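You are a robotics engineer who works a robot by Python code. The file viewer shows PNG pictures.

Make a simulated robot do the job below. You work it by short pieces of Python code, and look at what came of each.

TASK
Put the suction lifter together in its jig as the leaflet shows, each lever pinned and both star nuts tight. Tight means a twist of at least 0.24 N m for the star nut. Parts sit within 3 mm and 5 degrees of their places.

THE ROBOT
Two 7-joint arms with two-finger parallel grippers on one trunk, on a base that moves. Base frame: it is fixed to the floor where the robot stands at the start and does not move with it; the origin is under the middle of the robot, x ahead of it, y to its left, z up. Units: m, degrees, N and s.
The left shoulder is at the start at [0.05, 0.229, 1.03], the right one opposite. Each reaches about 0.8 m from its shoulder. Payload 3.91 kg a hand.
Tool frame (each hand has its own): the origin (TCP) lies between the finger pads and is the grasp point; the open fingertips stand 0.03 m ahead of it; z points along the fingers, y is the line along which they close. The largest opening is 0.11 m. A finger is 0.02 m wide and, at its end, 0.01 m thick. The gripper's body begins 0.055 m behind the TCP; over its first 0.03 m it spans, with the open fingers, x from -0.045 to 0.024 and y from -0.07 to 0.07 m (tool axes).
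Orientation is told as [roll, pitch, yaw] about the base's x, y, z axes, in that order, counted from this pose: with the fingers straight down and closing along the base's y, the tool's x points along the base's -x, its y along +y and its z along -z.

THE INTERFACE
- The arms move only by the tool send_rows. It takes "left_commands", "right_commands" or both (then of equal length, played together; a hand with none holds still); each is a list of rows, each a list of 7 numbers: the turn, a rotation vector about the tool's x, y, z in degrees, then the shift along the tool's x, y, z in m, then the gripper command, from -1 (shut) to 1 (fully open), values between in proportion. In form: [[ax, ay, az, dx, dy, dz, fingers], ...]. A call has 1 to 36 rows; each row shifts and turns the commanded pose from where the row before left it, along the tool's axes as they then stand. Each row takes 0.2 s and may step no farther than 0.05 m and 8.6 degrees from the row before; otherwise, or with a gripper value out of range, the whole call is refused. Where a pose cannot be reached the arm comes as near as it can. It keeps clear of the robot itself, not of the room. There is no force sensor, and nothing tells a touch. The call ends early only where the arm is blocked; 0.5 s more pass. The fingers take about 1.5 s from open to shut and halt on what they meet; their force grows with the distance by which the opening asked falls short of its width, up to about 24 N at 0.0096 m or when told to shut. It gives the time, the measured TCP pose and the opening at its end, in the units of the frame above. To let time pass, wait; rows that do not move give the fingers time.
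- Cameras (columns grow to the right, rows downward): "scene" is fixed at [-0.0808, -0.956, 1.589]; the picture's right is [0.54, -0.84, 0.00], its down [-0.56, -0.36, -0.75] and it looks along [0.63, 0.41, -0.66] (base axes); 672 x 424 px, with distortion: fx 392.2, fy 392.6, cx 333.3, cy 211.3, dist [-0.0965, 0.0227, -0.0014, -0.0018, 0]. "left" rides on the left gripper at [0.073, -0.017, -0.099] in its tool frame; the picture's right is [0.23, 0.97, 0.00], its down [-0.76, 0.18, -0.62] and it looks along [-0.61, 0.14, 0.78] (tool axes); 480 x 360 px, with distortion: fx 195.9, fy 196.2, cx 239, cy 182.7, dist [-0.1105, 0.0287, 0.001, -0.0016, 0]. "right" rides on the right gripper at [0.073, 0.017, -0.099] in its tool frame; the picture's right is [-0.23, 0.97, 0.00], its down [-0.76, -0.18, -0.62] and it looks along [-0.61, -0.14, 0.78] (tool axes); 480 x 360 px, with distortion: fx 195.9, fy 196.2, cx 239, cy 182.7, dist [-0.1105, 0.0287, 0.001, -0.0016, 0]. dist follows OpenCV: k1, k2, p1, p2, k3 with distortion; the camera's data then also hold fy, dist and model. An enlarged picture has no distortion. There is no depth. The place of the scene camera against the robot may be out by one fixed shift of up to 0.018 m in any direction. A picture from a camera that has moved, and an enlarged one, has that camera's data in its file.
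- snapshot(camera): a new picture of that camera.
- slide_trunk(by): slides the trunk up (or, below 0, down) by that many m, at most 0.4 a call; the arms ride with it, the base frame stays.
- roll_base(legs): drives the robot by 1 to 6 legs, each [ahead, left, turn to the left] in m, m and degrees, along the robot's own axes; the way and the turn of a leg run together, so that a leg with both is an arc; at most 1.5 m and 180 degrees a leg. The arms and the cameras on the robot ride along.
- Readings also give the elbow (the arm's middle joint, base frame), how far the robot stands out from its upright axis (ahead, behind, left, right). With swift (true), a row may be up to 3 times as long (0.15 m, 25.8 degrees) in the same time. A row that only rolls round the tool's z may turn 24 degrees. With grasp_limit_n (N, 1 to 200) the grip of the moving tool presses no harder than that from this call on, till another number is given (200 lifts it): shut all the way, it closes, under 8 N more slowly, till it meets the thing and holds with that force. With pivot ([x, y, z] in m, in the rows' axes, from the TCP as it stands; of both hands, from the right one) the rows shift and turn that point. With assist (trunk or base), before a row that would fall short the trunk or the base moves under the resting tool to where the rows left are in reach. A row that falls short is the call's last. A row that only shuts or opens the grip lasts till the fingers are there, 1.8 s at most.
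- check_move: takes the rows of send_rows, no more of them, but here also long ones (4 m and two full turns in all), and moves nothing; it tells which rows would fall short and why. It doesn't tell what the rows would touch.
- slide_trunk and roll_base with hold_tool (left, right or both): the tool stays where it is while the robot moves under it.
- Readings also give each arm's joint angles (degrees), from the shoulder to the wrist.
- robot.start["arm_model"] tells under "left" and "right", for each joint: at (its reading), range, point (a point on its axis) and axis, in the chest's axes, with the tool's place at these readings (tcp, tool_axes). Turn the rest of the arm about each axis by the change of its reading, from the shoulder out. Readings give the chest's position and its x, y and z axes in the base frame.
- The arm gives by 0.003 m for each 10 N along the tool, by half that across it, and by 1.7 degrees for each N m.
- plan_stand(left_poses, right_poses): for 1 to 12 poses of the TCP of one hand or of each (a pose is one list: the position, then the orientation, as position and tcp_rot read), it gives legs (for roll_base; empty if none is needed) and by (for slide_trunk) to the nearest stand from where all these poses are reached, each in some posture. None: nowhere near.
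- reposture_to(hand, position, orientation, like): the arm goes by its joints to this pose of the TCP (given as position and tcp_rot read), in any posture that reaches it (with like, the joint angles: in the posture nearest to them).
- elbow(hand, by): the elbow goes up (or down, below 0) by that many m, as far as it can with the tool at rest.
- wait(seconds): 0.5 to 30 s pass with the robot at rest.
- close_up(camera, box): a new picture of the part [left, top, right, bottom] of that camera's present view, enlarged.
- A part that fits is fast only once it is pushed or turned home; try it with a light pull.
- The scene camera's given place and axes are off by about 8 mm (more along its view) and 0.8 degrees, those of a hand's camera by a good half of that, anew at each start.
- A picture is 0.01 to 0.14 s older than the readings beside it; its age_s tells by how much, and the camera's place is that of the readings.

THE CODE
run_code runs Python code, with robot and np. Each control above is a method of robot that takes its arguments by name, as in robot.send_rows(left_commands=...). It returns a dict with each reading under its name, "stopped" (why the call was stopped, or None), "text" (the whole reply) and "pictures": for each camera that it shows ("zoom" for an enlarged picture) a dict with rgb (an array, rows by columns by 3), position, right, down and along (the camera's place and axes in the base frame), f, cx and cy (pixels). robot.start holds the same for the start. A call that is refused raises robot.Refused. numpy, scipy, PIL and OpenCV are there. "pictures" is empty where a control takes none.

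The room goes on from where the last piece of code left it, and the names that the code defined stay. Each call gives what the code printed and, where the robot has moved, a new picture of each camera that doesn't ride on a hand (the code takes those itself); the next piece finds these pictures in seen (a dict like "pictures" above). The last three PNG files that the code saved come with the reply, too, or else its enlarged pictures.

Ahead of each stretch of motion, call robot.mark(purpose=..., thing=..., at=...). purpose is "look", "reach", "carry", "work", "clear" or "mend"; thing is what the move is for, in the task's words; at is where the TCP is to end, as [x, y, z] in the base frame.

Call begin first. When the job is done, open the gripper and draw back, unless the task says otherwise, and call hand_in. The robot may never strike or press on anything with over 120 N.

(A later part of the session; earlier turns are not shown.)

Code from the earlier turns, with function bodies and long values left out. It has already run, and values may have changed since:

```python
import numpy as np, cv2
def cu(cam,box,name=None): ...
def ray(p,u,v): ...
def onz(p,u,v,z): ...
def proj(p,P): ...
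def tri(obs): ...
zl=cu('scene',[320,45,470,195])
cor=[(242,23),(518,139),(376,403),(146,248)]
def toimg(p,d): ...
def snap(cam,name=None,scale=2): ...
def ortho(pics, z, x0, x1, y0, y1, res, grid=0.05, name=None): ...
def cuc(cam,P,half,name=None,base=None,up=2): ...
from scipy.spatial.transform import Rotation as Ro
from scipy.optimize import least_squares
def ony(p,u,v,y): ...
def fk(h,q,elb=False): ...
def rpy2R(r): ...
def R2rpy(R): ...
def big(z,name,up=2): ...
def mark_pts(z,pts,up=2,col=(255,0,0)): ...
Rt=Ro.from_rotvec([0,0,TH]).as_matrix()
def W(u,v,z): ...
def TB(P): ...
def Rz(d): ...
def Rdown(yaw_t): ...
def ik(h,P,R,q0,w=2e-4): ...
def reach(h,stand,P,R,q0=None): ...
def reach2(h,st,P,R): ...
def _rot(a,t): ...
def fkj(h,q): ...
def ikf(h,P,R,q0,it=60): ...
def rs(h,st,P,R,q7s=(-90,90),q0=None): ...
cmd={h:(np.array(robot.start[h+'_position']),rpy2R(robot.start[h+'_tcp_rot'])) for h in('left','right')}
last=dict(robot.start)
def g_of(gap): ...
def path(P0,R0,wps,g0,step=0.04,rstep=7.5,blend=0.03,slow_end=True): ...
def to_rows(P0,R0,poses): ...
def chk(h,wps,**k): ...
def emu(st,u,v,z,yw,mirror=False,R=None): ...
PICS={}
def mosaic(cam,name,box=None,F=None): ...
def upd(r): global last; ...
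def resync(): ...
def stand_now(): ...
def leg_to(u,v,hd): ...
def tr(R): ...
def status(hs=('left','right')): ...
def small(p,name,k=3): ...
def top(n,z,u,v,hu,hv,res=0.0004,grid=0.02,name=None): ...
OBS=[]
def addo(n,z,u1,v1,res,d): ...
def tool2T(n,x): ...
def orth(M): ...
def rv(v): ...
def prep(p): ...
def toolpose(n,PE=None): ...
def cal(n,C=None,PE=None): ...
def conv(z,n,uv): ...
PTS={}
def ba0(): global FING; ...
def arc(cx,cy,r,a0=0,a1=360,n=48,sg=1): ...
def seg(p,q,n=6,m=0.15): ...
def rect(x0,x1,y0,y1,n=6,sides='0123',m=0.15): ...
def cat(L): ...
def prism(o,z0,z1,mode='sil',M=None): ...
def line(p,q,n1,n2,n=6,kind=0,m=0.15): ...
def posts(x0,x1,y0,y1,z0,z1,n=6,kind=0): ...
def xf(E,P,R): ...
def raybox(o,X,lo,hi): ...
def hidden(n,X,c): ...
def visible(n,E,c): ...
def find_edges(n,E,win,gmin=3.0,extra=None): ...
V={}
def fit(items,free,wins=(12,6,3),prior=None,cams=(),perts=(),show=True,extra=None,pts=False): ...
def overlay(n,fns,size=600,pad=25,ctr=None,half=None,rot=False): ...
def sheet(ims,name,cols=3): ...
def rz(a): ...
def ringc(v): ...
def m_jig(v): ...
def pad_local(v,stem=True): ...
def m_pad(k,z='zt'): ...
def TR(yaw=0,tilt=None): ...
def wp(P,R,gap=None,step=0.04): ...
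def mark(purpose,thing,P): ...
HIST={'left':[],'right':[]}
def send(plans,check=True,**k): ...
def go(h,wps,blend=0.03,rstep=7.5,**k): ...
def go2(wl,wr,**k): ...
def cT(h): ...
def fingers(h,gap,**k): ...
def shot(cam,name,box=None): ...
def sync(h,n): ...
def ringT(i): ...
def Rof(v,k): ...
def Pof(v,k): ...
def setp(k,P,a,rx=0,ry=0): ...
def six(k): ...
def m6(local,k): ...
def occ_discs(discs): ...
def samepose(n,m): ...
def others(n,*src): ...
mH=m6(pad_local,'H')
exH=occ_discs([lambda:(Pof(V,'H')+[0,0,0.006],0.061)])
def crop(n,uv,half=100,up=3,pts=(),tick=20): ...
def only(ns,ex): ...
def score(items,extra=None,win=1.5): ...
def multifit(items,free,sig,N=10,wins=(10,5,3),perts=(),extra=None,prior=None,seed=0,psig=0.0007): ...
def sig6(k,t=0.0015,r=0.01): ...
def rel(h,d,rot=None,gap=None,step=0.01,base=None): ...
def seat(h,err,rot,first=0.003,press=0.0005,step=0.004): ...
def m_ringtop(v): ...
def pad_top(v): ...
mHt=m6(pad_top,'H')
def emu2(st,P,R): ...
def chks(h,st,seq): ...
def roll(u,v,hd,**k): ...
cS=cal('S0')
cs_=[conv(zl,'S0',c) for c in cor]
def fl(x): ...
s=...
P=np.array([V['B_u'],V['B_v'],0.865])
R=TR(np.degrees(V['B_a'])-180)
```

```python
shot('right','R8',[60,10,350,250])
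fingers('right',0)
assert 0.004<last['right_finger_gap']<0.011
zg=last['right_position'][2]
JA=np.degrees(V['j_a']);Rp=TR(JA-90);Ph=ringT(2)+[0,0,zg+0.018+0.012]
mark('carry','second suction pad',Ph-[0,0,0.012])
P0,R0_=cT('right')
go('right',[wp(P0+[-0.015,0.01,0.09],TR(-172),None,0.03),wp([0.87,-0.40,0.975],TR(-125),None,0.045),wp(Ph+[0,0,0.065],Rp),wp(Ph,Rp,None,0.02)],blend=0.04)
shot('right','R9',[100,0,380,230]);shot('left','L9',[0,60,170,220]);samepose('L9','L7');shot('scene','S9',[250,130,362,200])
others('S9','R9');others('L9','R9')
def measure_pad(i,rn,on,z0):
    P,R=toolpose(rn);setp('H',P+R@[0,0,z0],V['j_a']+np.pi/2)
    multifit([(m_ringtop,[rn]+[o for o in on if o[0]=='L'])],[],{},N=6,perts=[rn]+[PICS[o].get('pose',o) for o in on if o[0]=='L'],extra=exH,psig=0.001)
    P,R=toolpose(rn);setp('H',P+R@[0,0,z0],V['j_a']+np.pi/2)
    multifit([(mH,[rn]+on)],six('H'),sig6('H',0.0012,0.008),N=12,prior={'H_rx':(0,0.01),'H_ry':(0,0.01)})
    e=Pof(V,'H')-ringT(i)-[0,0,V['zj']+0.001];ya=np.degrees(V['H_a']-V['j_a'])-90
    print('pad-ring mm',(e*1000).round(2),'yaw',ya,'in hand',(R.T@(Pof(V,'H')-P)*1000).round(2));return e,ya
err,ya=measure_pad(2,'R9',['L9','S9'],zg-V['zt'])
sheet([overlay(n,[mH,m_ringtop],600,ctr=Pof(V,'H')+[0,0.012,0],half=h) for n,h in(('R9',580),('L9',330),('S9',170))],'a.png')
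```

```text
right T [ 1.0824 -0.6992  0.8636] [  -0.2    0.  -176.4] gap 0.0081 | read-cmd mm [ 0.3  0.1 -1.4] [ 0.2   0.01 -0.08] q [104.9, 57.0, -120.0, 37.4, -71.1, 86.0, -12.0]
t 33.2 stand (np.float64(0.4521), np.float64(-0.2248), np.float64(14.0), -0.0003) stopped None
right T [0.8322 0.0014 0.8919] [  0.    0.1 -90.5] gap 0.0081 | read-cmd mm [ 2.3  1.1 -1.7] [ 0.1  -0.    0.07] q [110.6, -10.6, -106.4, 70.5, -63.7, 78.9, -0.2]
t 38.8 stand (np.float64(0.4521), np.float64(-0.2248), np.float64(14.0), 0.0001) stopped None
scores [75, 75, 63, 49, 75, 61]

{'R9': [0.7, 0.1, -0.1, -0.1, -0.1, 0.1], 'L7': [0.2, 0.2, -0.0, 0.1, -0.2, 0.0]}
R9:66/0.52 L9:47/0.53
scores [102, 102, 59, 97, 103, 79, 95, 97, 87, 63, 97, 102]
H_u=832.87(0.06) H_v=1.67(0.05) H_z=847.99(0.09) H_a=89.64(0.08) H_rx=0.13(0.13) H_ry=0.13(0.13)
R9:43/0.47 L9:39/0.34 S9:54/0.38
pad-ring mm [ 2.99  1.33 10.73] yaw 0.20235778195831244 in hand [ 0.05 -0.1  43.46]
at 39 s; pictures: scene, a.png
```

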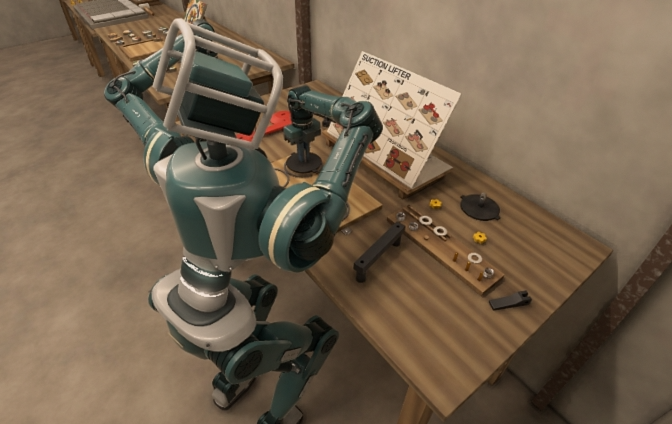

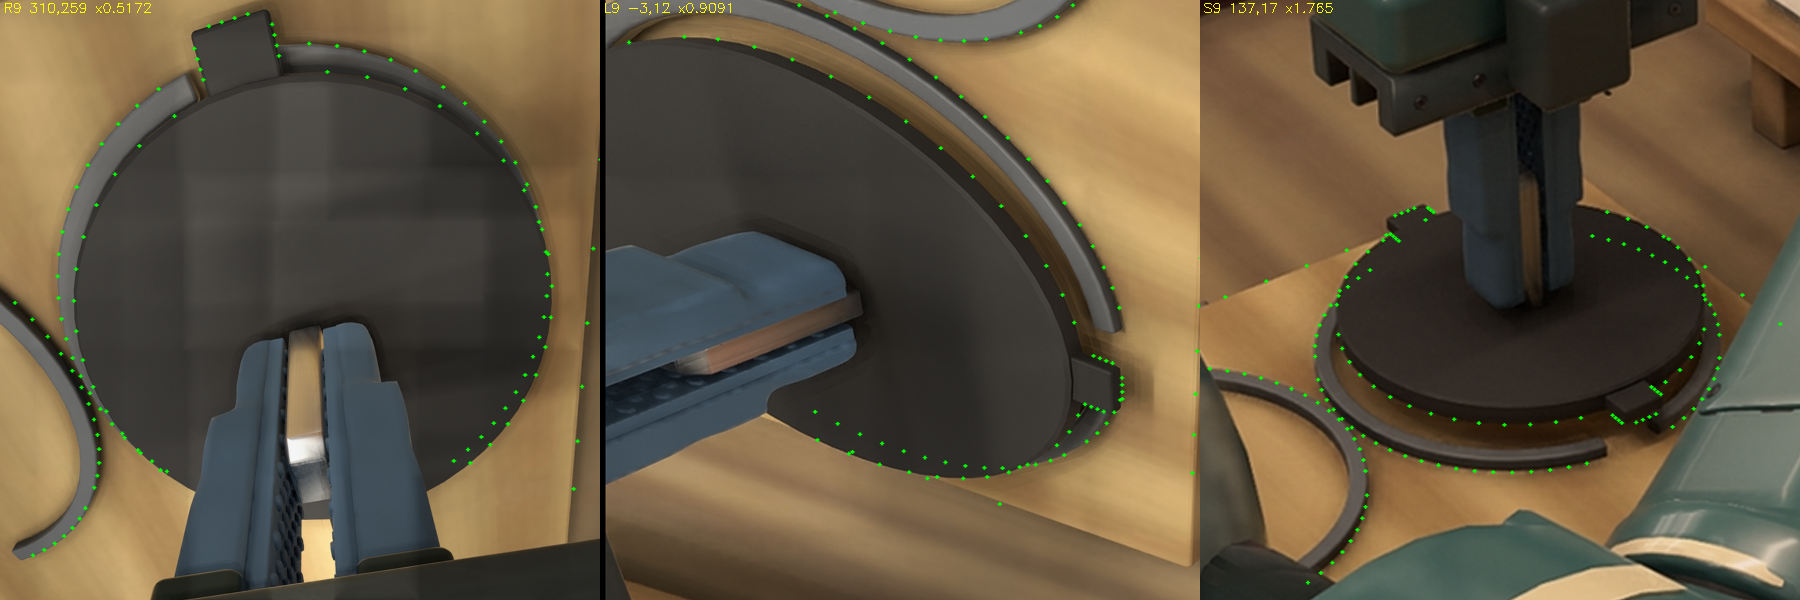

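```python
seat('right',err,[0,0,-ya],first=0.002,press=0.0003)
def check_pad(i,rn,on):
    setp('H',ringT(i)+[0,0,V['zj']+0.001],V['j_a']+np.pi/2)
    multifit([(m_ringtop,[rn])],[],{},N=4,perts=[rn],extra=exH,psig=0.001)
    multifit([(mHt,[rn]+on)],six('H'),sig6('H',0.001,0.015),N=8,wins=(6,3))
    print('pad-ring mm',((Pof(V,'H')-ringT(i)-[0,0,V['zj']+0.001])*1000).round(2))
shot('right','R10',[120,10,350,200]);shot('left','L10',[0,60,160,200]);samepose('L10','L7');shot('scene','S10',[250,130,362,200]);others('S10','R10');others('L10','R10')
check_pad(2,'R10',['L10','S10'])
sheet([overlay(n,[mHt],600,ctr=Pof(V,'H')+[0,0.012,0],half=h) for n,h in(('R10',580),('L10',330),('S10',170))],'a.png')
```

```text
right T [ 0.8295 -0.0014  0.8833] [  0.1   0.  -90.9] gap 0.0081 | read-cmd mm [ 2.6 -0.4  0.7] [-0.   -0.1  -0.13] q [110.1, -10.3, -107.0, 72.1, -64.4, 77.6, 1.4]
t 40.0 stand (np.float64(0.4521), np.float64(-0.2248), np.float64(14.0), 0.0001) stopped None
scores [22, 19, 26, 55]

{'R10': [1.2, 0.7, -0.5, 0.2, -0.3, -0.0]}
R10:71/0.37
scores [66, 68, 58, 51, 61, 50, 67, 56]
H_u=829.65(0.09) H_v=0.09(0.05) H_z=839.29(0.11) H_a=89.02(0.10) H_rx=-0.17(0.17) H_ry=-0.21(0.22)
R10:41/0.52 L10:23/1.11 S10:42/0.32
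pad-ring mm [-0.24 -0.26  2.03]
at 40 s; pictures: scene, a.png
```

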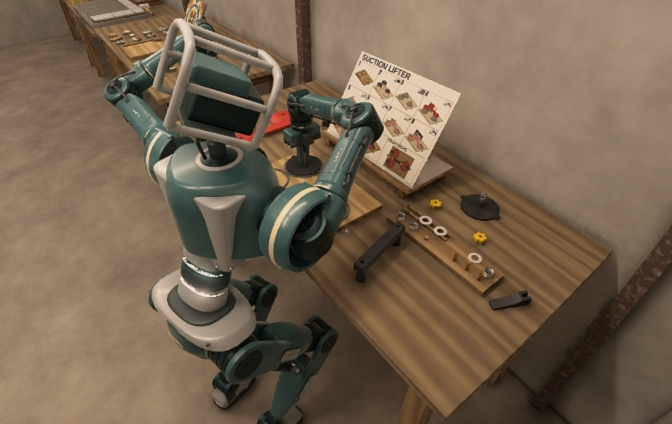

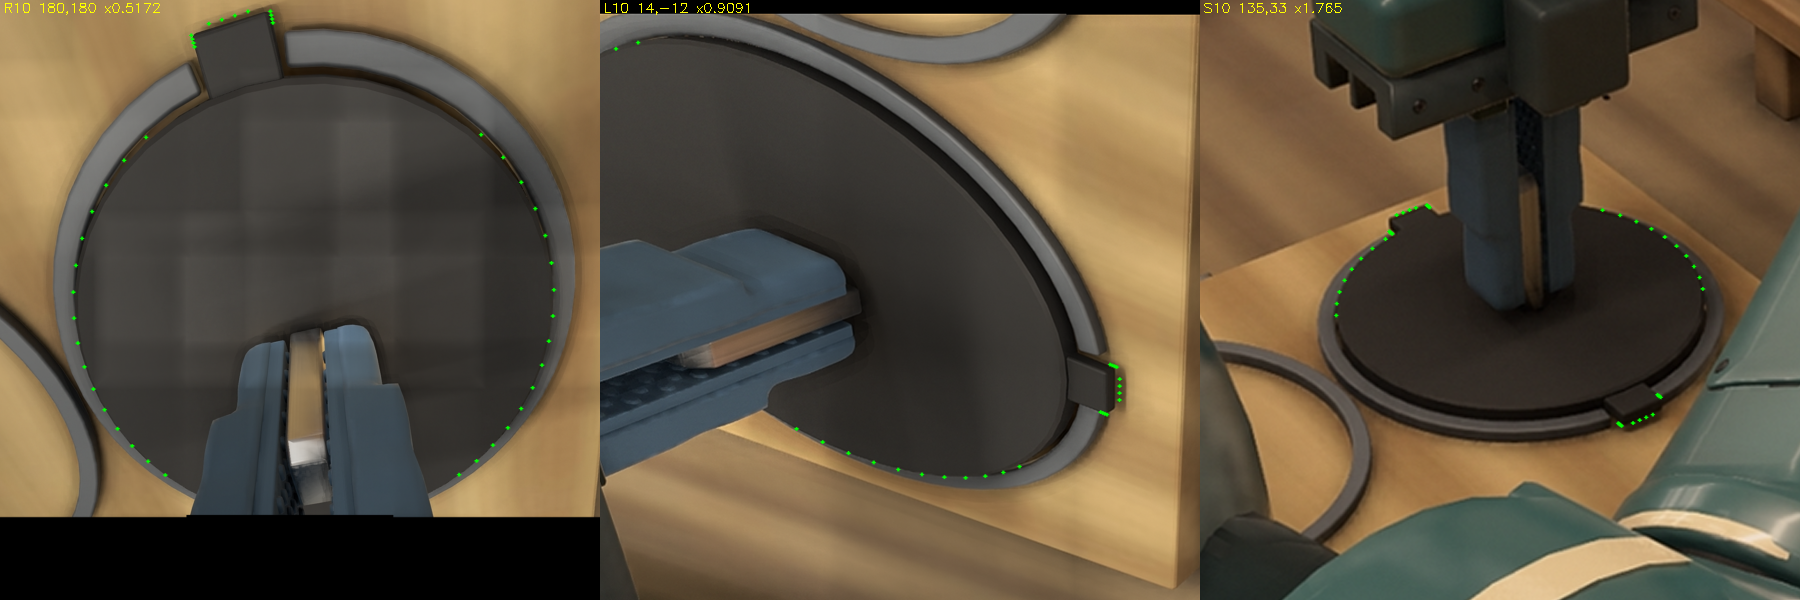

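```python
go('right',[rel('right',[0,0.0003,-0.0022],[0,0,0.3])])
shot('right','R11',[120,10,350,200]);shot('scene','S11',[250,130,362,200]);others('S11','R11')
check_pad(2,'R11',['S11'])
sheet([overlay(n,[mHt],600,ctr=Pof(V,'H')+[0,0.012,0],half=h) for n,h in(('R11',580),('S11',170))],'a.png',2)
```

```text
right T [ 0.8295 -0.0012  0.881 ] [  0.    0.1 -90.5] gap 0.0081 | read-cmd mm [ 2.7 -0.5  0.6] [ 0.1  -0.   -0.03] q [109.9, -10.3, -107.1, 72.1, -64.5, 77.5, 0.9]
t 40.5 stand (np.float64(0.4521), np.float64(-0.2248), np.float64(14.0), 0.0001) stopped None
scores [25, 23, 24, 56]

{'R11': [1.1, 1.1, -0.0, 0.2, -0.3, 0.0]}
R11:71/0.35
scores [58, 59, 52, 51, 35, 56, 60, 48]
H_u=829.31(0.08) H_v=-0.10(0.06) H_z=837.43(0.13) H_a=90.04(0.09) H_rx=-0.12(0.21) H_ry=-0.64(0.23)
R11:44/0.51 S11:42/0.43
pad-ring mm [-0.57 -0.44  0.17]
at 41 s; pictures: scene, a.png
```

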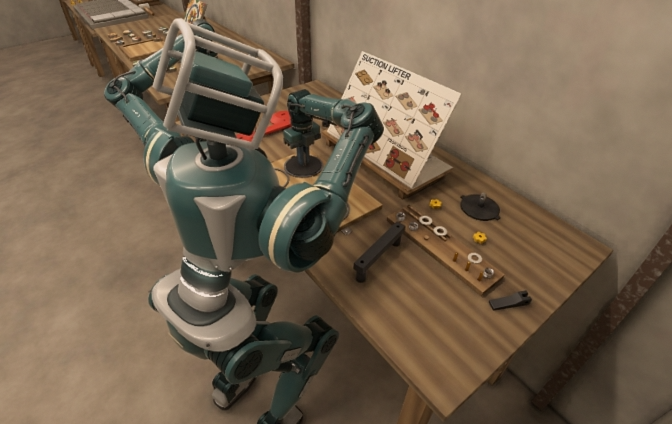

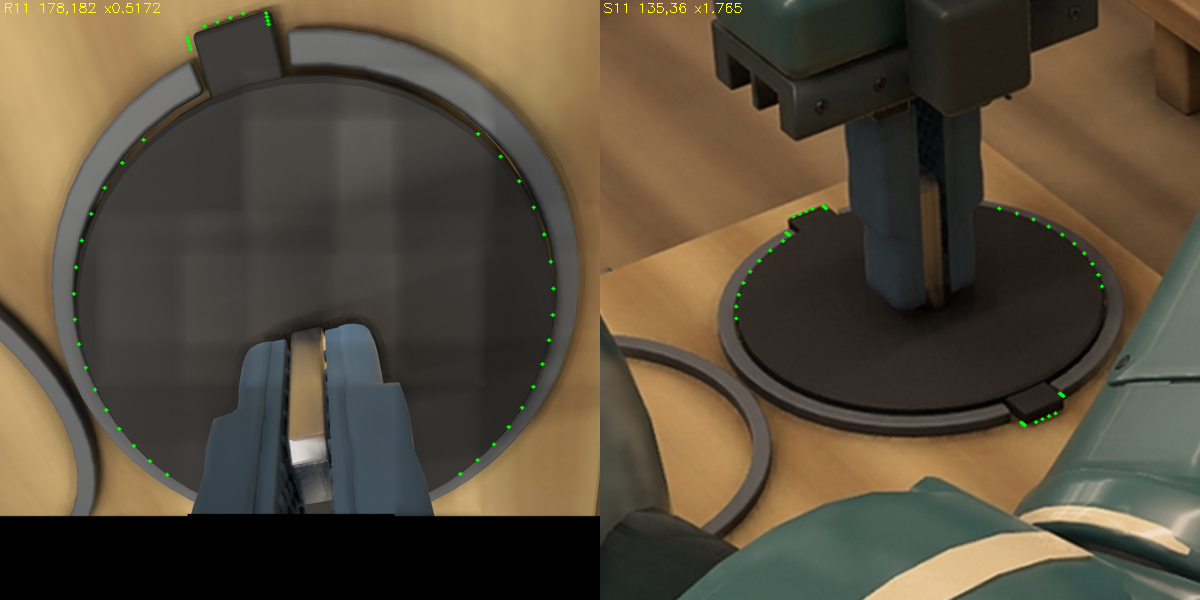

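```python
setp('P2',Pof(V,'H'),V['j_a']+np.pi/2)
mark('clear','second suction pad',ringT(2)+[0,0,0.96])
fingers('right',0.035)
P=np.array([V['C_u'],V['C_v'],0.865]);R=TR(np.degrees(V['C_a'])-180)
mark('reach','third suction pad',P)
go('right',[rel('right',[0,0,0.085],step=0.03),wp([0.87,-0.42,0.975],TR(-90),0.04,0.045),wp([1.05,-0.49,0.96],R,None,0.04),wp(P+[0,0,0.065],R,None,0.04),wp(P,R,0.035,0.018)],blend=0.04)
p=snap('right','a.png')
```

```text
right T [ 8.296e-01 -7.000e-04  8.812e-01] [  0.    0.1 -90.5] gap 0.0351 | read-cmd mm [ 2.7 -0.   0.8] [ 0.1  -0.   -0.03] q [109.8, -10.3, -107.1, 72.1, -64.5, 77.4, 0.9]
t 41.3 stand (np.float64(0.4521), np.float64(-0.2248), np.float64(14.0), 0.0001) stopped None
right T [ 1.148  -0.4847  0.8638] [ -0.1   0.4 -88.2] gap 0.0351 | read-cmd mm [ 1.  -0.9 -1.2] [ 0.4   0.11 -0.16] q [97.3, 33.5, -108.1, 31.9, -74.6, 87.9, -80.9]
t 46.6 stand (np.float64(0.4521), np.float64(-0.2248), np.float64(14.0), 0.0022) stopped None
at 47 s; pictures: scene, a.png
```

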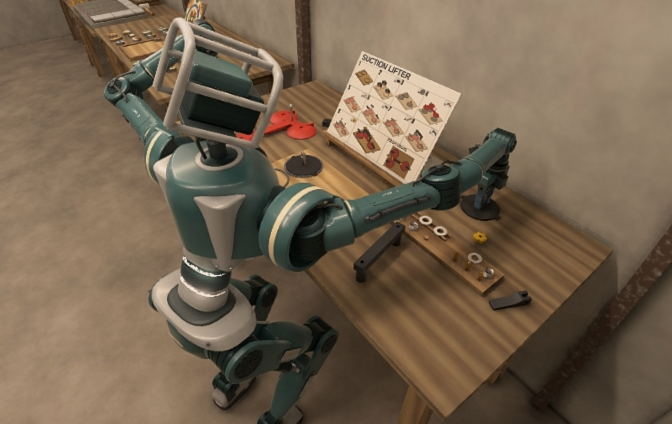

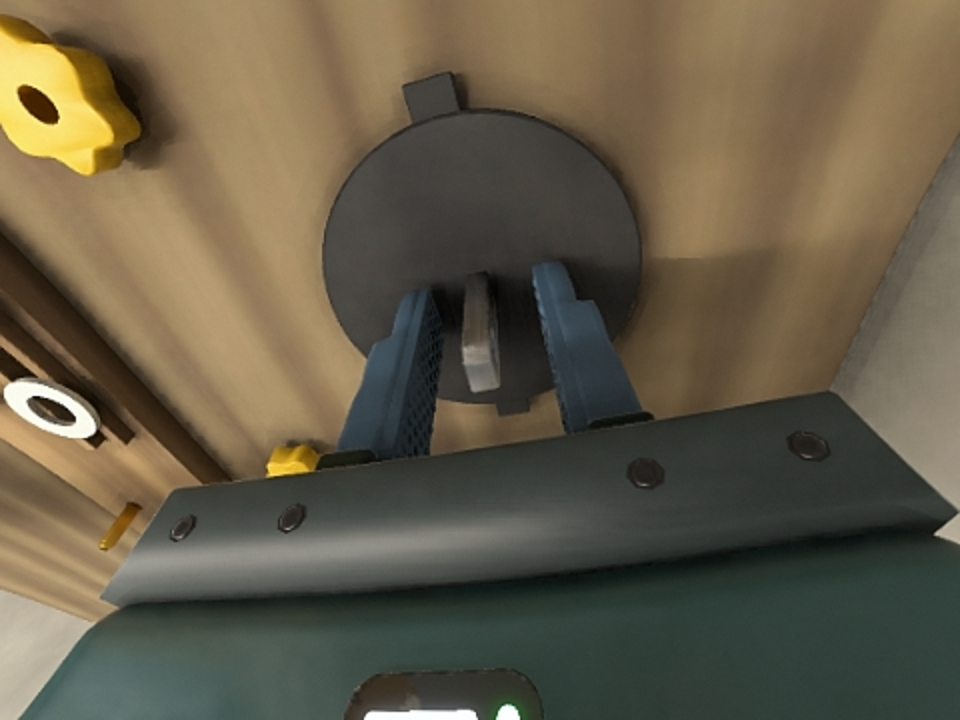

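```python
shot('right','R12',[0,0,350,250])
fingers('right',0)
assert 0.004<last['right_finger_gap']<0.011
zg=last['right_position'][2]
Rp=TR(JA-90);Ph=ringT(1)+[-0.0025,-0.0003,zg+0.018+0.011]
mark('carry','third suction pad',Ph-[0,0,0.011])
P0,R0_=cT('right')
go('right',[wp(P0+[-0.02,0,0.085],TR(-88),None,0.03),wp([0.87,-0.42,0.975],TR(-90),None,0.045),wp(Ph+[0,0,0.075],Rp),wp(Ph+[0,0,0.008],Rp,None,0.025),wp(Ph,Rp,None,0.005)],blend=0.04)
shot('right','R13',[100,0,380,230]);shot('left','L13',[0,0,170,130]);samepose('L13','L7');others('L13','R13')
err,ya=measure_pad(1,'R13',['L13'],zg-V['zt'])
sheet([overlay(n,[mH,m_ringtop],700,ctr=Pof(V,'H')+[0,0.012,0],half=h) for n,h in(('R13',580),('L13',430))],'a.png',2)
```

```text
right T [ 1.1478 -0.4848  0.864 ] [ -0.1   0.4 -88.2] gap 0.0079 | read-cmd mm [ 0.8 -0.9 -1. ] [ 0.4   0.11 -0.16] q [97.4, 33.6, -108.1, 32.1, -74.6, 87.9, -80.8]
t 47.3 stand (np.float64(0.4521), np.float64(-0.2248), np.float64(14.0), 0.0022) stopped None
right T [ 6.959e-01 -6.000e-04  8.927e-01] [  0.2   0.  -90.6] gap 0.008 | read-cmd mm [ 2.8 -2.  -0.3] [-0.   -0.2  -0.03] q [119.6, -15.8, -103.3, 89.5, -59.9, 70.9, 21.2]
t 52.7 stand (np.float64(0.4521), np.float64(-0.2248), np.float64(14.0), -0.0004) stopped None
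scores [69, 66, 57, 50, 65, 61]

{'R13': [0.1, 0.4, -0.1, -0.0, 0.1, 0.2], 'L7': [-0.1, 0.3, 0.1, -0.1, -0.2, 0.0]}
R13:56/0.68 L13:64/0.67
scores [54, 55, 30, 28, 54, 34, 28, 48, 30, 26, 48, 25]
H_u=695.17(0.06) H_v=1.53(0.04) H_z=847.66(0.10) H_a=89.41(0.08) H_rx=0.08(0.17) H_ry=-0.27(0.18)
R13:43/0.32 L13:27/0.19
pad-ring mm [-0.48 -0.14 10.4 ] yaw -0.024355751748387888 in hand [ 0.67 -0.18 44.06]
at 53 s; pictures: scene, a.png
```

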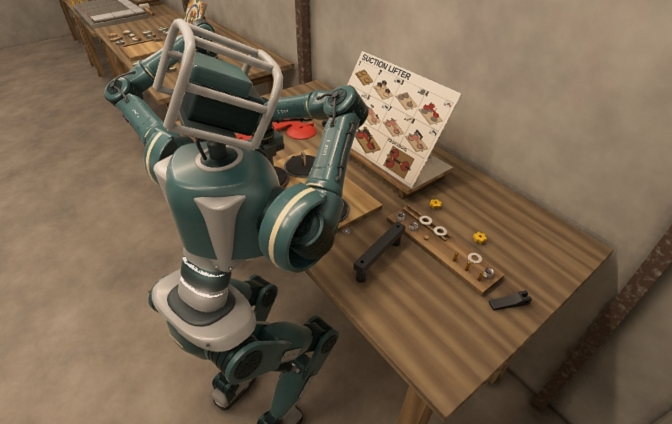

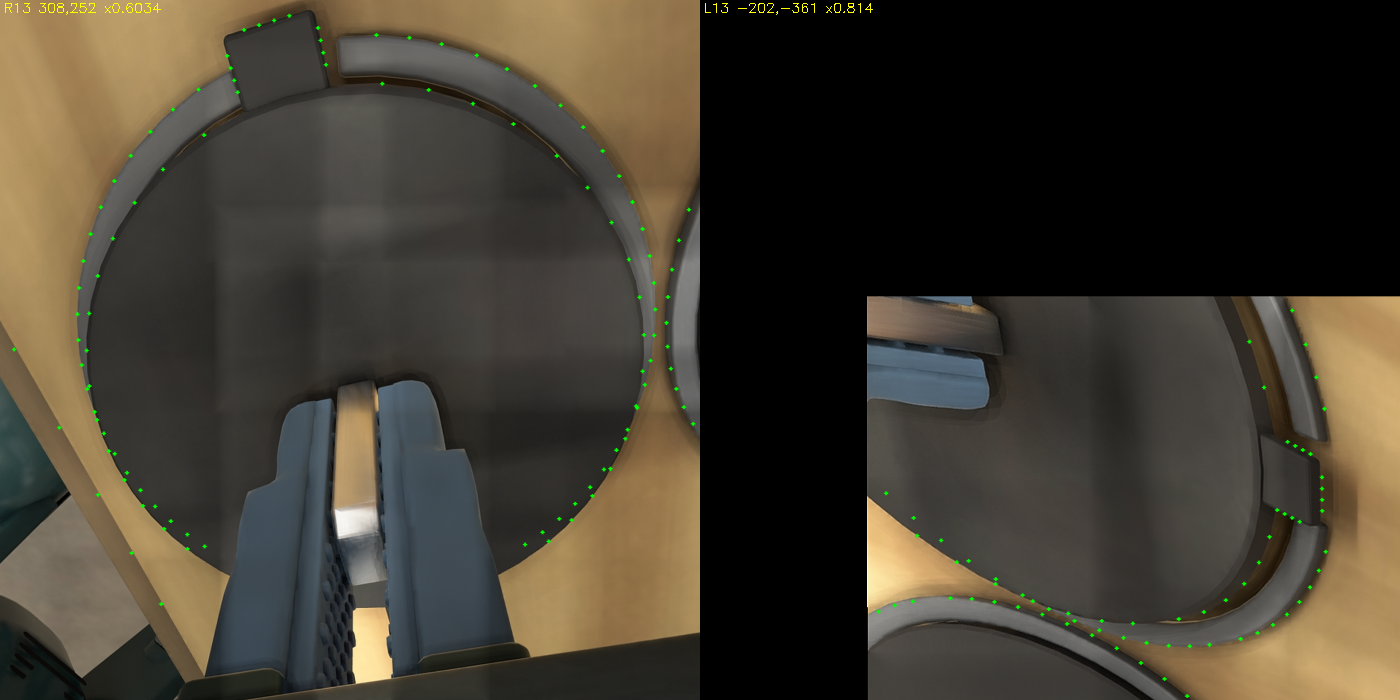

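```python
seat('right',err*[0.6,0.6,1],[0,0,0],first=0.002,press=0.0007)
shot('right','R14',[120,10,350,200]);shot('left','L14',[0,0,150,100]);samepose('L14','L7');others('L14','R14')
check_pad(1,'R14',['L14'])
sheet([overlay(n,[mHt],600,ctr=Pof(V,'H')+[0,0.012,0],half=h) for n,h in(('R14',580),('L14',430))],'a.png',2)
```

```text
right T [ 6.956e-01 -1.000e-04  8.819e-01] [  0.2   0.3 -90.6] gap 0.008 | read-cmd mm [ 2.2 -1.6 -0. ] [ 0.3  -0.2  -0.03] q [118.7, -16.1, -104.3, 89.7, -60.7, 69.7, 21.5]
t 53.7 stand (np.float64(0.4521), np.float64(-0.2248), np.float64(14.0), -0.0003) stopped None
scores [19, 21, 23, 50]

{'R14': [0.9, 1.1, -0.4, 0.3, -0.3, -0.1]}
R14:65/0.39
scores [50, 46, 31, 19, 46, 38, 37, 27]
H_u=695.81(0.08) H_v=2.30(0.05) H_z=837.80(0.10) H_a=89.24(0.09) H_rx=0.46(0.16) H_ry=-0.36(0.20)
R14:44/0.24 L14:23/0.35
pad-ring mm [0.16 0.63 0.54]
at 54 s; pictures: scene, a.png
```

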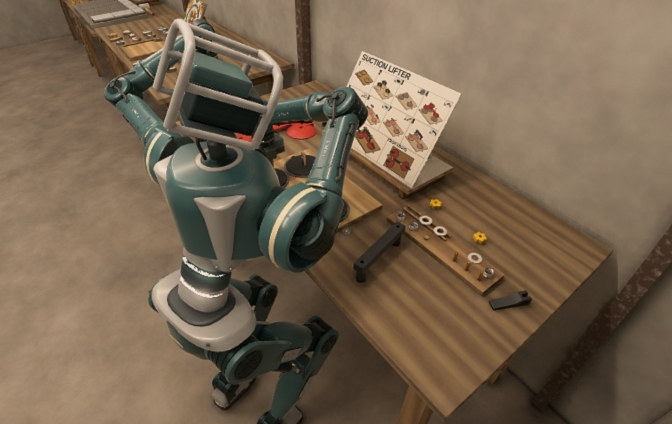

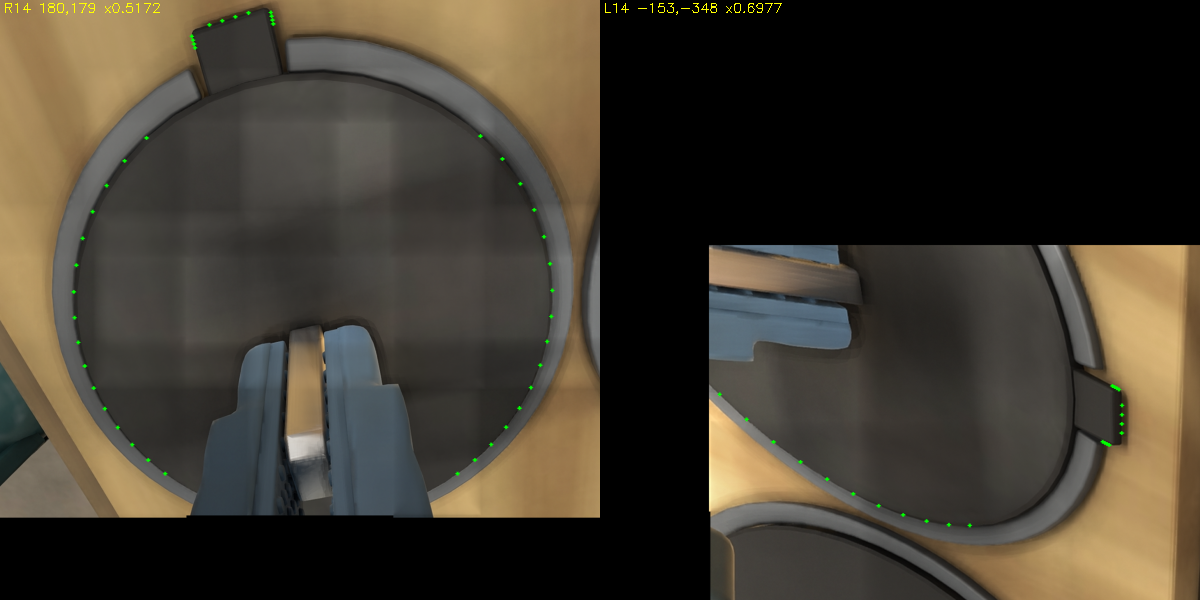

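```python
setp('P1',Pof(V,'H'),V['j_a']+np.pi/2)
def cr(n,P,size=0.03,out=450,pts=()):
    c=cal(n);half=int(size*c['f']/((np.array(P)-c['position'])@c['along']))
    return cv2.resize(crop(n,proj(c,P),half,out/(2*half),[proj(c,q) for q in pts]),(out,out))
S3=[0.932,-0.668,0.843];S2_=[0.903,-0.431,0.843];W3=PTS['w3']
sheet([cr(n,S3,0.025) for n in('S0','R1','L1')]+[cr('R1',W3,0.03)]+[cr(n,S2_,0.025) for n in('S0','R1','L1')]+[cr('S0',W3,0.03)],'a.png',4)
print({k:PTS[k].round(4) for k in('w1','w2','w3','peg','tFR','p2','p3','n1','n2')})
small(PICS['R12'],'b.png',2)
```

```text
{'w1': array([ 0.9477, -0.4366,  0.8455]), 'w2': array([ 0.9478, -0.4913,  0.8447]), 'w3': array([ 0.9455, -0.6119,  0.8415]), 'peg': array([ 0.9034, -0.4808,  0.8397]), 'tFR': array([ 0.8769, -0.691 ,  0.8337]), 'p2': array([ 0.9017, -0.621 ,  0.8624]), 'p3': array([ 0.9008, -0.6609,  0.8627]), 'n1': array([ 1.04  , -0.3958,  0.8363]), 'n2': array([ 1.0284, -0.569 ,  0.8363])}
at 54 s; pictures: a.png, b.png
```

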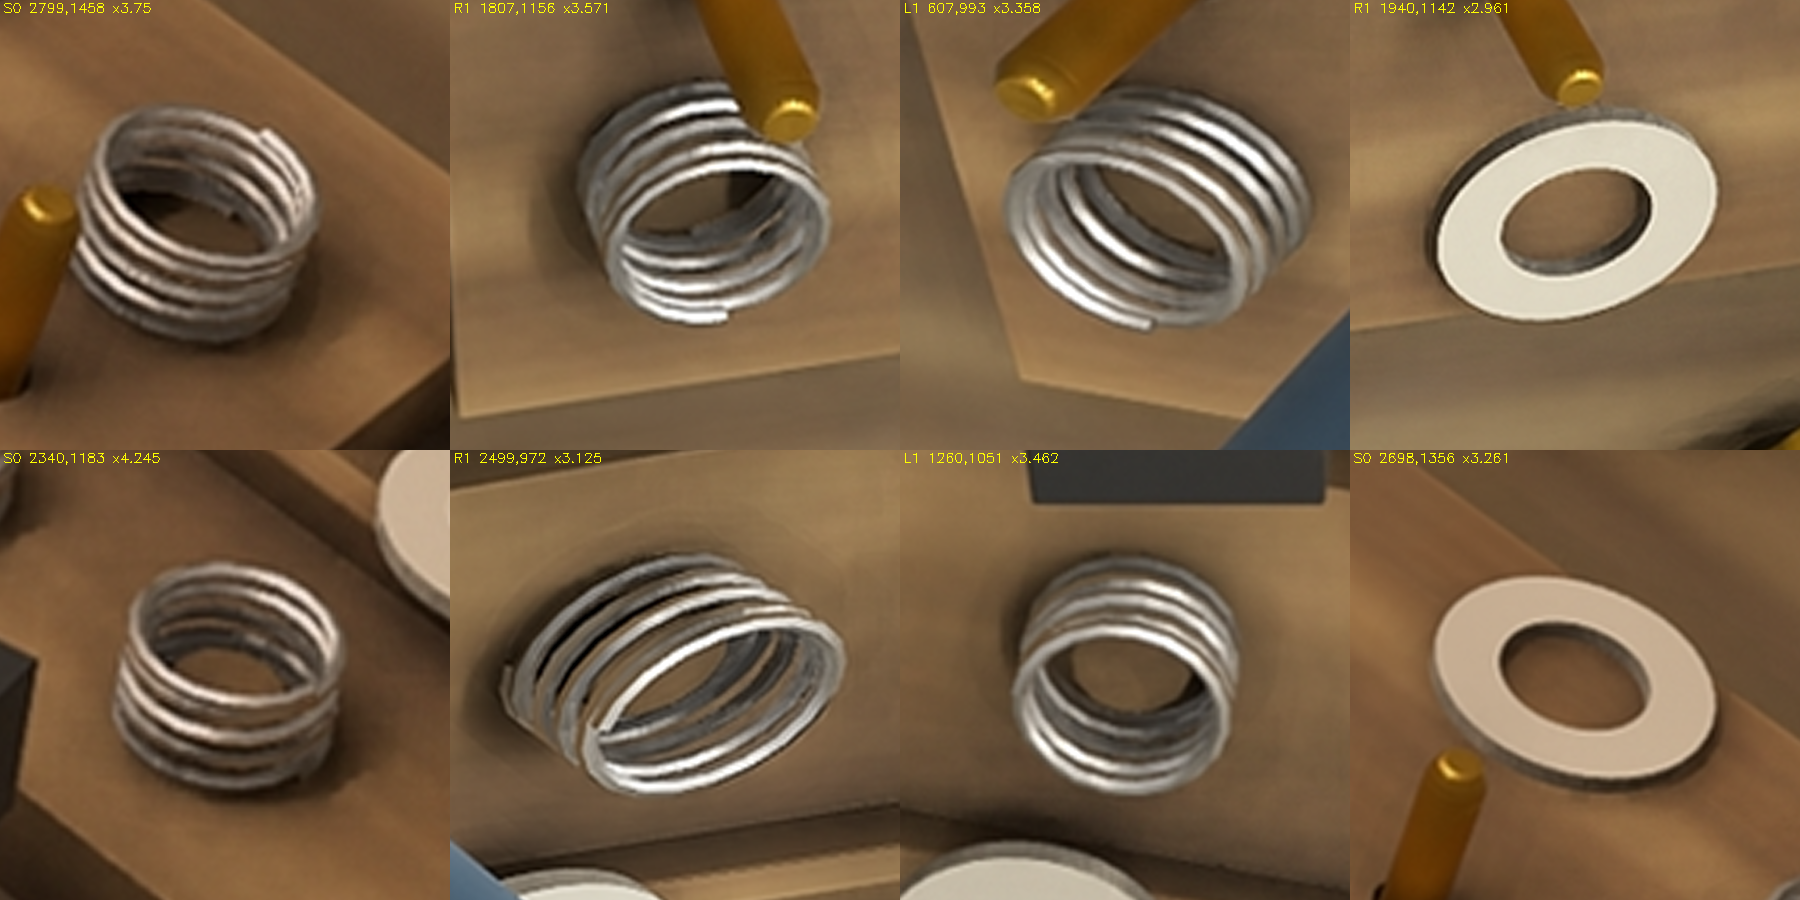

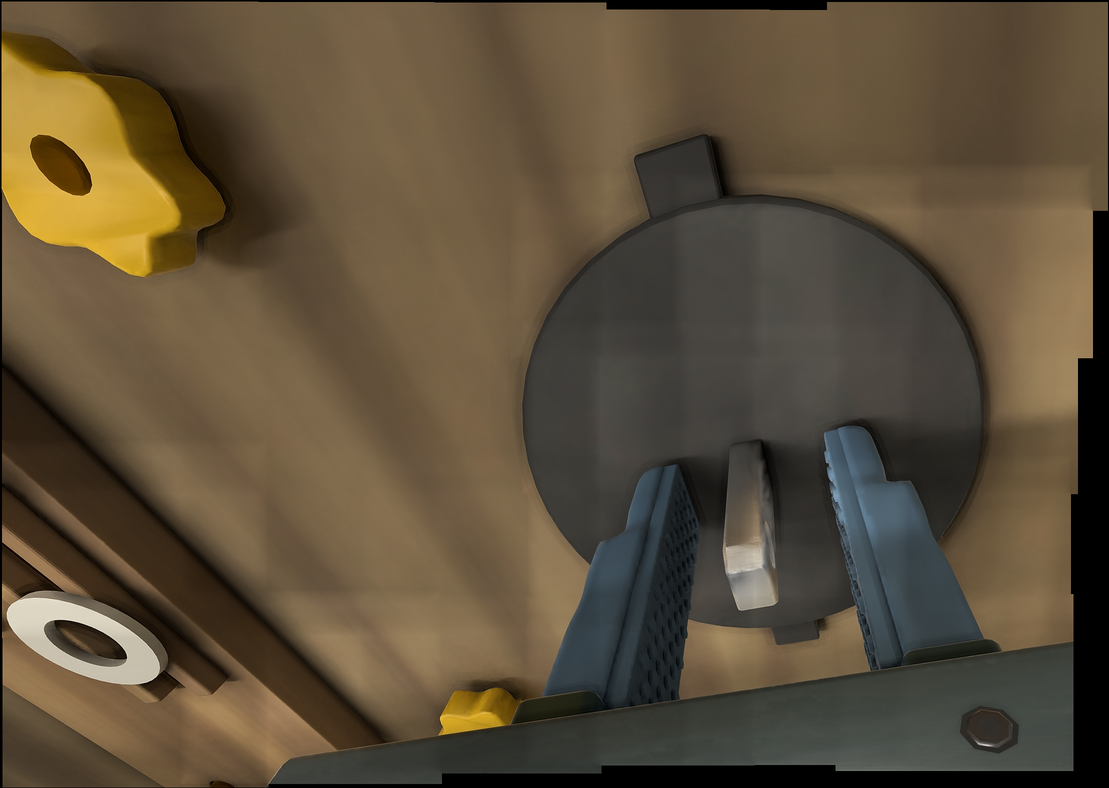

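```python
V.update(wo=0.018,wi=0.0097,wt=0.003,so=0.0122,sH=0.017,ztr=0.834)
def washer_local(v): return cat([prism(arc(0,0,v['wo'],n=36),None,0,'all'),prism(arc(0,0,v['wi'],n=24,sg=-1),None,0,'all')])
for k,P in(('W1',PTS['w1']),('W2',PTS['w2']),('W3',[0.9455,-0.6119,0.838])): setp(k,P,0)
mW={k:m6(washer_local,k) for k in('W1','W2','W3')}
multifit([(mW['W1'],['S0','L1'])],six('W1')[:3],sig6('W1',0.0007),N=4)
multifit([(mW['W2'],['S0','L1'])],six('W2')[:3],sig6('W2',0.0007),N=4)
fit([(mW['W1'],['S0','L1']),(mW['W2'],['S0','L1'])],six('W1')[:3]+six('W2')[:3]+['wo','wi'],wins=(4,2))
multifit([(mW['W3'],['S0','R1'])],six('W3')[:3],sig6('W3',0.0015),N=10)
def spring_local(v): return cat([prism(arc(0,0,v['so'],n=40),0.0005,v['sH']-0.0005)])
mS={}
for k,P in(('S1',[0.904,-0.381,0.834]),('S2',[0.9034,-0.4307,0.834]),('S3',[0.932,-0.668,0.834])):
    setp(k,P,0);mS[k]=m6(spring_local,k);multifit([(mS[k],['S0','L1','R1'])],six(k)[:2],sig6(k,0.001),N=6)
fit([(mS[k],['S0','L1','R1']) for k in mS],sum([six(k)[:2] for k in mS],[])+['so','sH'],wins=(5,3))
sheet([overlay(n,[mS['S3']],450) for n in('S0','R1','L1')]+[overlay('R1',[mW['W3']],450)]+[overlay(n,[mS['S1']],450) for n in('S0','R1','L1')]+[overlay('S0',[mW['W3']],450)],'a.png',4)
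```

```text
scores [119, 119, 119, 119]
W1_u=947.81(0.28) W1_v=-436.34(0.12) W1_z=845.27(0.29)
S0:60/0.06 L1:60/0.04
scores [119, 119, 119, 119]
W2_u=947.38(0.24) W2_v=-491.38(0.10) W2_z=845.23(0.25)
S0:60/0.05 L1:60/0.03
W1_u=947.82(0.28) W1_v=-436.34(0.12) W1_z=845.27(0.29) W2_u=947.39(0.24) W2_v=-491.38(0.10) W2_z=845.23(0.25) wo=18.02(0.06) wi=9.66(0.08)
S0:60/0.04 L1:60/0.04 S0:60/0.05 L1:60/0.06
scores [89, 89, 89, 89, 89, 23, 89, 89, 89, 89]
W3_u=949.83(3.21) W3_v=-609.91(1.40) W3_z=836.97(3.39)
S0:60/0.07 R1:30/0.13
scores [34, 43, 36, 43, 37, 43]
S1_u=906.43(0.18) S1_v=-383.00(0.15)
S0:35/1.08 L1:28/0.90 R1:31/0.87
scores [33, 37, 29, 31, 41, 44]
S2_u=904.92(0.19) S2_v=-432.57(0.17)
S0:37/0.82 L1:32/0.95 R1:18/1.66
scores [31, 32, 32, 31, 32, 32]
S3_u=933.70(0.20) S3_v=-667.45(0.18)
S0:30/1.39 L1:18/0.38 R1:22/0.97
S1_u=906.87(0.22) S1_v=-382.51(0.18) S2_u=906.88(0.24) S2_v=-432.94(0.21) S3_u=934.18(0.26) S3_v=-667.74(0.18) so=12.62(0.14) sH=14.82(0.32)
S0:38/0.84 L1:26/0.82 R1:32/0.78 S0:38/0.81 L1:29/1.04 R1:18/1.49 S0:31/1.11 L1:17/0.44 R1:23/1.23
at 54 s; pictures: a.png
```

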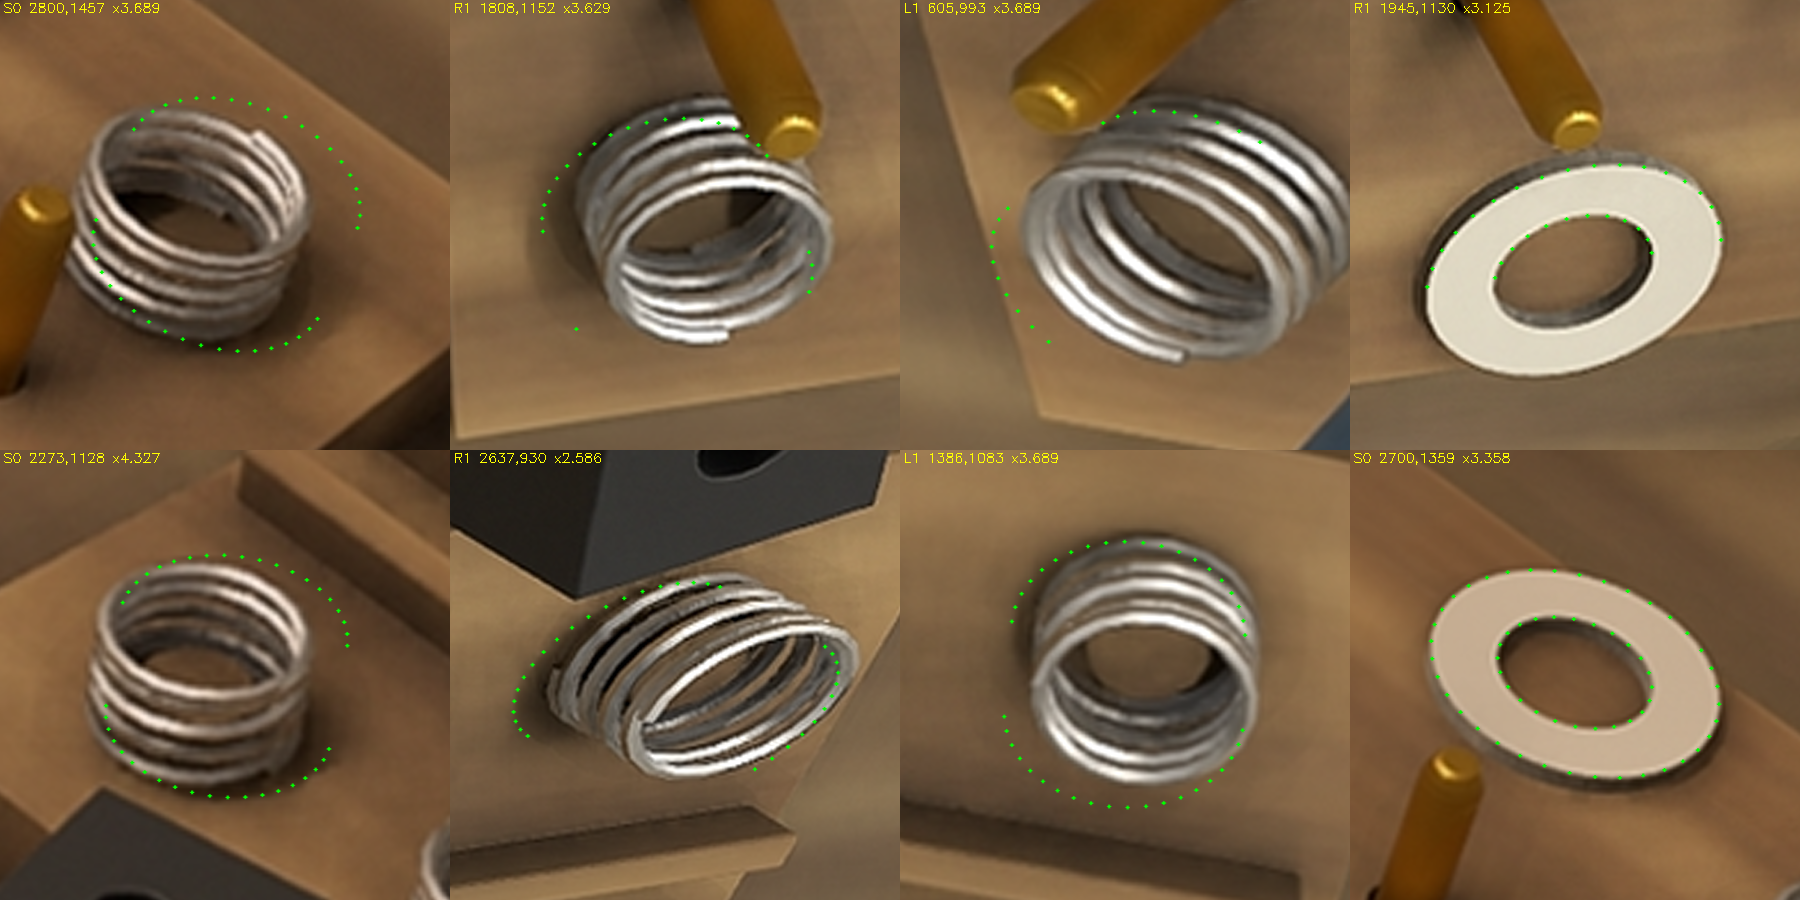

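```python
def pk(n,x0,y0,up,x,y): return (cal(n),x0+x/up,y0+y/up)
SP={}
for k,ob in dict(S3=[pk('S0',2799,1458,3.75,206,191),pk('R1',1807,1156,3.571,268,241),pk('L1',607,993,3.358,228,240)],
 S2=[pk('S0',2340,1183,4.245,237,185),pk('R1',2499,972,3.125,265,255),pk('L1',1260,1051,3.462,222,260)],
 S1=[pk('S0',2273,1128,4.327,204,183),pk('R1',2637,930,2.586,293,247),pk('L1',1386,1083,3.689,244,250)]).items():
    X,e=tri(ob);SP[k]=X;print(k,X.round(4),np.round(e,4))
c=cal('L1');print('dia',218/3.462/c['f']*((SP['S2']-c['position'])@c['along']))
OBS[:]=[o for o in OBS if o[1]!='w3'];PTS.pop('w3',None)
def m_stem(k):
    def f(v):
        a=v['sw'];b=v['st'];E=cat([posts(-a,a,-b,b,0.015,0.05,8)])
        return xf(E,Pof(v,k),Rof(v,k))
    return f
ims=[cr('R3',[V['A2_u'],V['A2_v'],0.86],0.025,600),cr('L1',[V['A_u'],V['A_v'],0.86],0.025,600),cr('S0',[V['C_u'],V['C_v'],0.86],0.025,600)]
sheet(ims,'a.png')
```

```text
S3 [ 0.9303 -0.665   0.8477] [0.0004 0.0004 0.0001]
S2 [ 0.9036 -0.4308  0.8484] [0.0002 0.0001 0.    ]
S1 [ 0.9038 -0.3809  0.8484] [0.0001 0.0003 0.0003]
dia 0.02395370161260553
at 54 s; pictures: a.png
```

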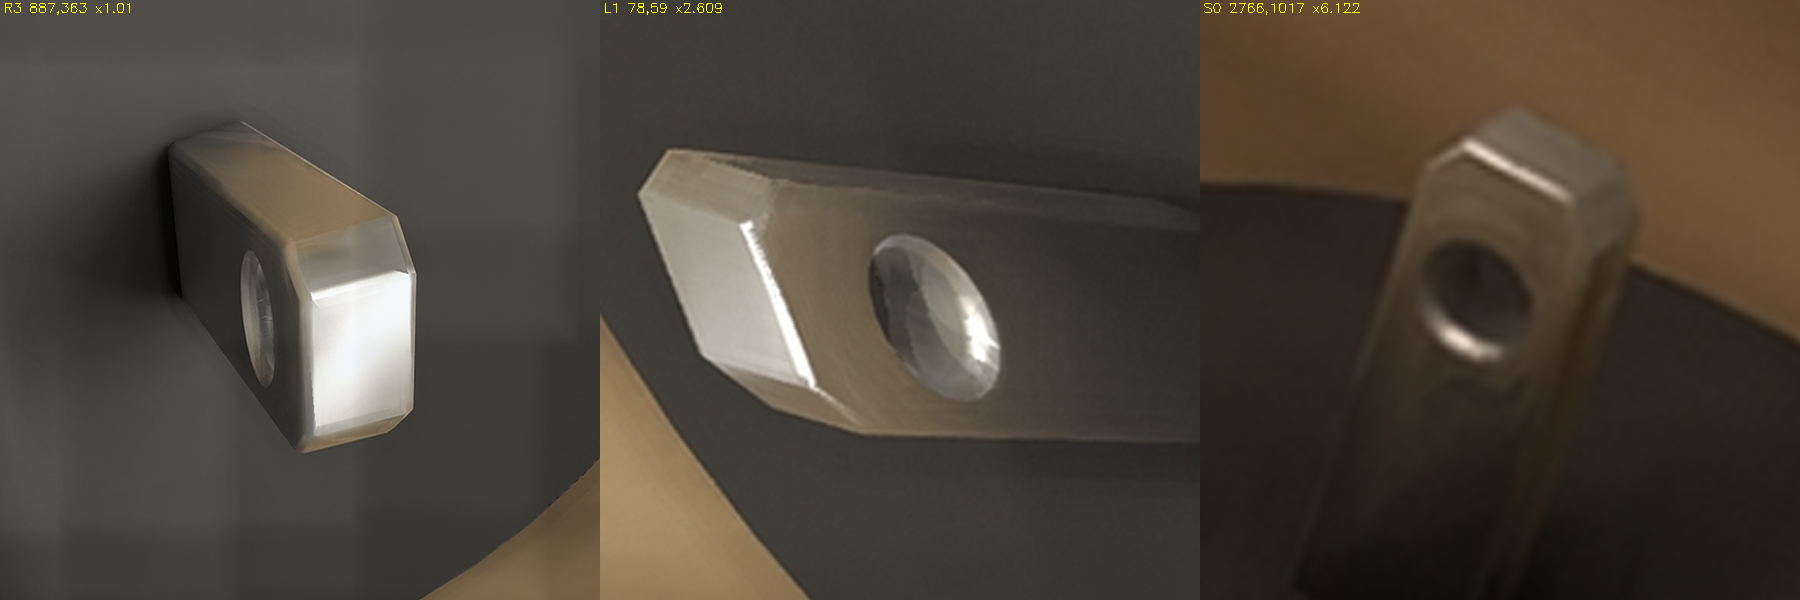

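```python
V.update(sw=0.008,st=0.004,sh=0.057,stp=0.005)
def stem_local(v,zlo=0.012):
    a,b,h,t=v['sw'],v['st'],v['sh'],v['stp']
    return cat([posts(-a,a,-b,b,zlo,h-0.004,8),prism(rect(-t,t,-b,b,4,'02',0.2),None,h),prism(rect(-t,t,-b,b,4,'13',0.2),None,h,'all')])
def m_st(k,z=None): return (lambda v: xf(stem_local(v),[v[k+'_u'],v[k+'_v'],v[z]],rz(v[k+'_a']))) if z else m6(stem_local,k)
fit([(m_st('A2','zt'),['R3','S2']),(m_st('A','zt'),['L1','R2','R0','S0']),(m_st('C','zt'),['S0'])],['sw','st','sh','stp'],wins=(6,3,2))
def offs(h,P,k=0.15):
    H=HIST[h][H0[h]:]
    if not H: return np.zeros(3)
    w=np.array([np.exp(-np.sum((Rt.T@c[0]-P)**2)/k**2)+0.02 for c,p,r in H]);d=np.array([Rt.T@(p-c[0]) for c,p,r in H]);return (w@d)/w.sum()
H0={'left':len(HIST['left']),'right':len(HIST['right'])-9}
mark('clear','third suction pad',ringT(1)+[0,0,0.95])
fingers('right',0.035)
P=np.array([*SP['S1'][:2],0.868]);R=TR(-160);o=offs('right',P);print(o)
mark('reach','first spring',P)
go('right',[rel('right',[0,0,0.075],step=0.03),wp(P-o+[-0.015,0.01,0.085],R,0.036,0.04),wp(P-o+[0,0,0.024],R,0.036,0.02)],blend=0.04)
shot('right','R15',[150,60,330,220])
sheet([cr('R15',SP['S1'],0.04,700,[SP['S1']]),overlay('R3',[m_st('A2','zt')],700)],'a.png',2)
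```

```text
sw=7.74(0.06) st=3.84(0.05) sh=55.64(0.11) stp=5.28(0.06)
R3:28/0.30 S2:28/0.18 L1:28/0.43 R2:28/0.23 R0:25/0.20 S0:28/0.30 S0:24/0.37
right T [6.965e-01 2.000e-04 8.816e-01] [  0.1   0.3 -90.7] gap 0.035 | read-cmd mm [ 3.  -1.3 -0.3] [ 0.3  -0.1  -0.13] q [118.6, -16.1, -104.4, 89.9, -60.8, 69.5, 21.6]
t 54.5 stand (np.float64(0.4521), np.float64(-0.2248), np.float64(14.0), -0.0004) stopped None
[ 0.00168614 -0.00069498 -0.0005922 ]
right T [ 0.9043 -0.3797  0.8924] [-1.0e-01  1.0e-01 -1.6e+02] gap 0.035 | read-cmd mm [ 2.2  0.5 -0.2] [ 0.13 -0.06  0.  ] q [127.9, 56.0, -126.0, 115.4, -73.0, 78.7, 45.1]
t 58.4 stand (np.float64(0.4521), np.float64(-0.2248), np.float64(14.0), -0.001) stopped None
at 58 s; pictures: scene, a.png
```

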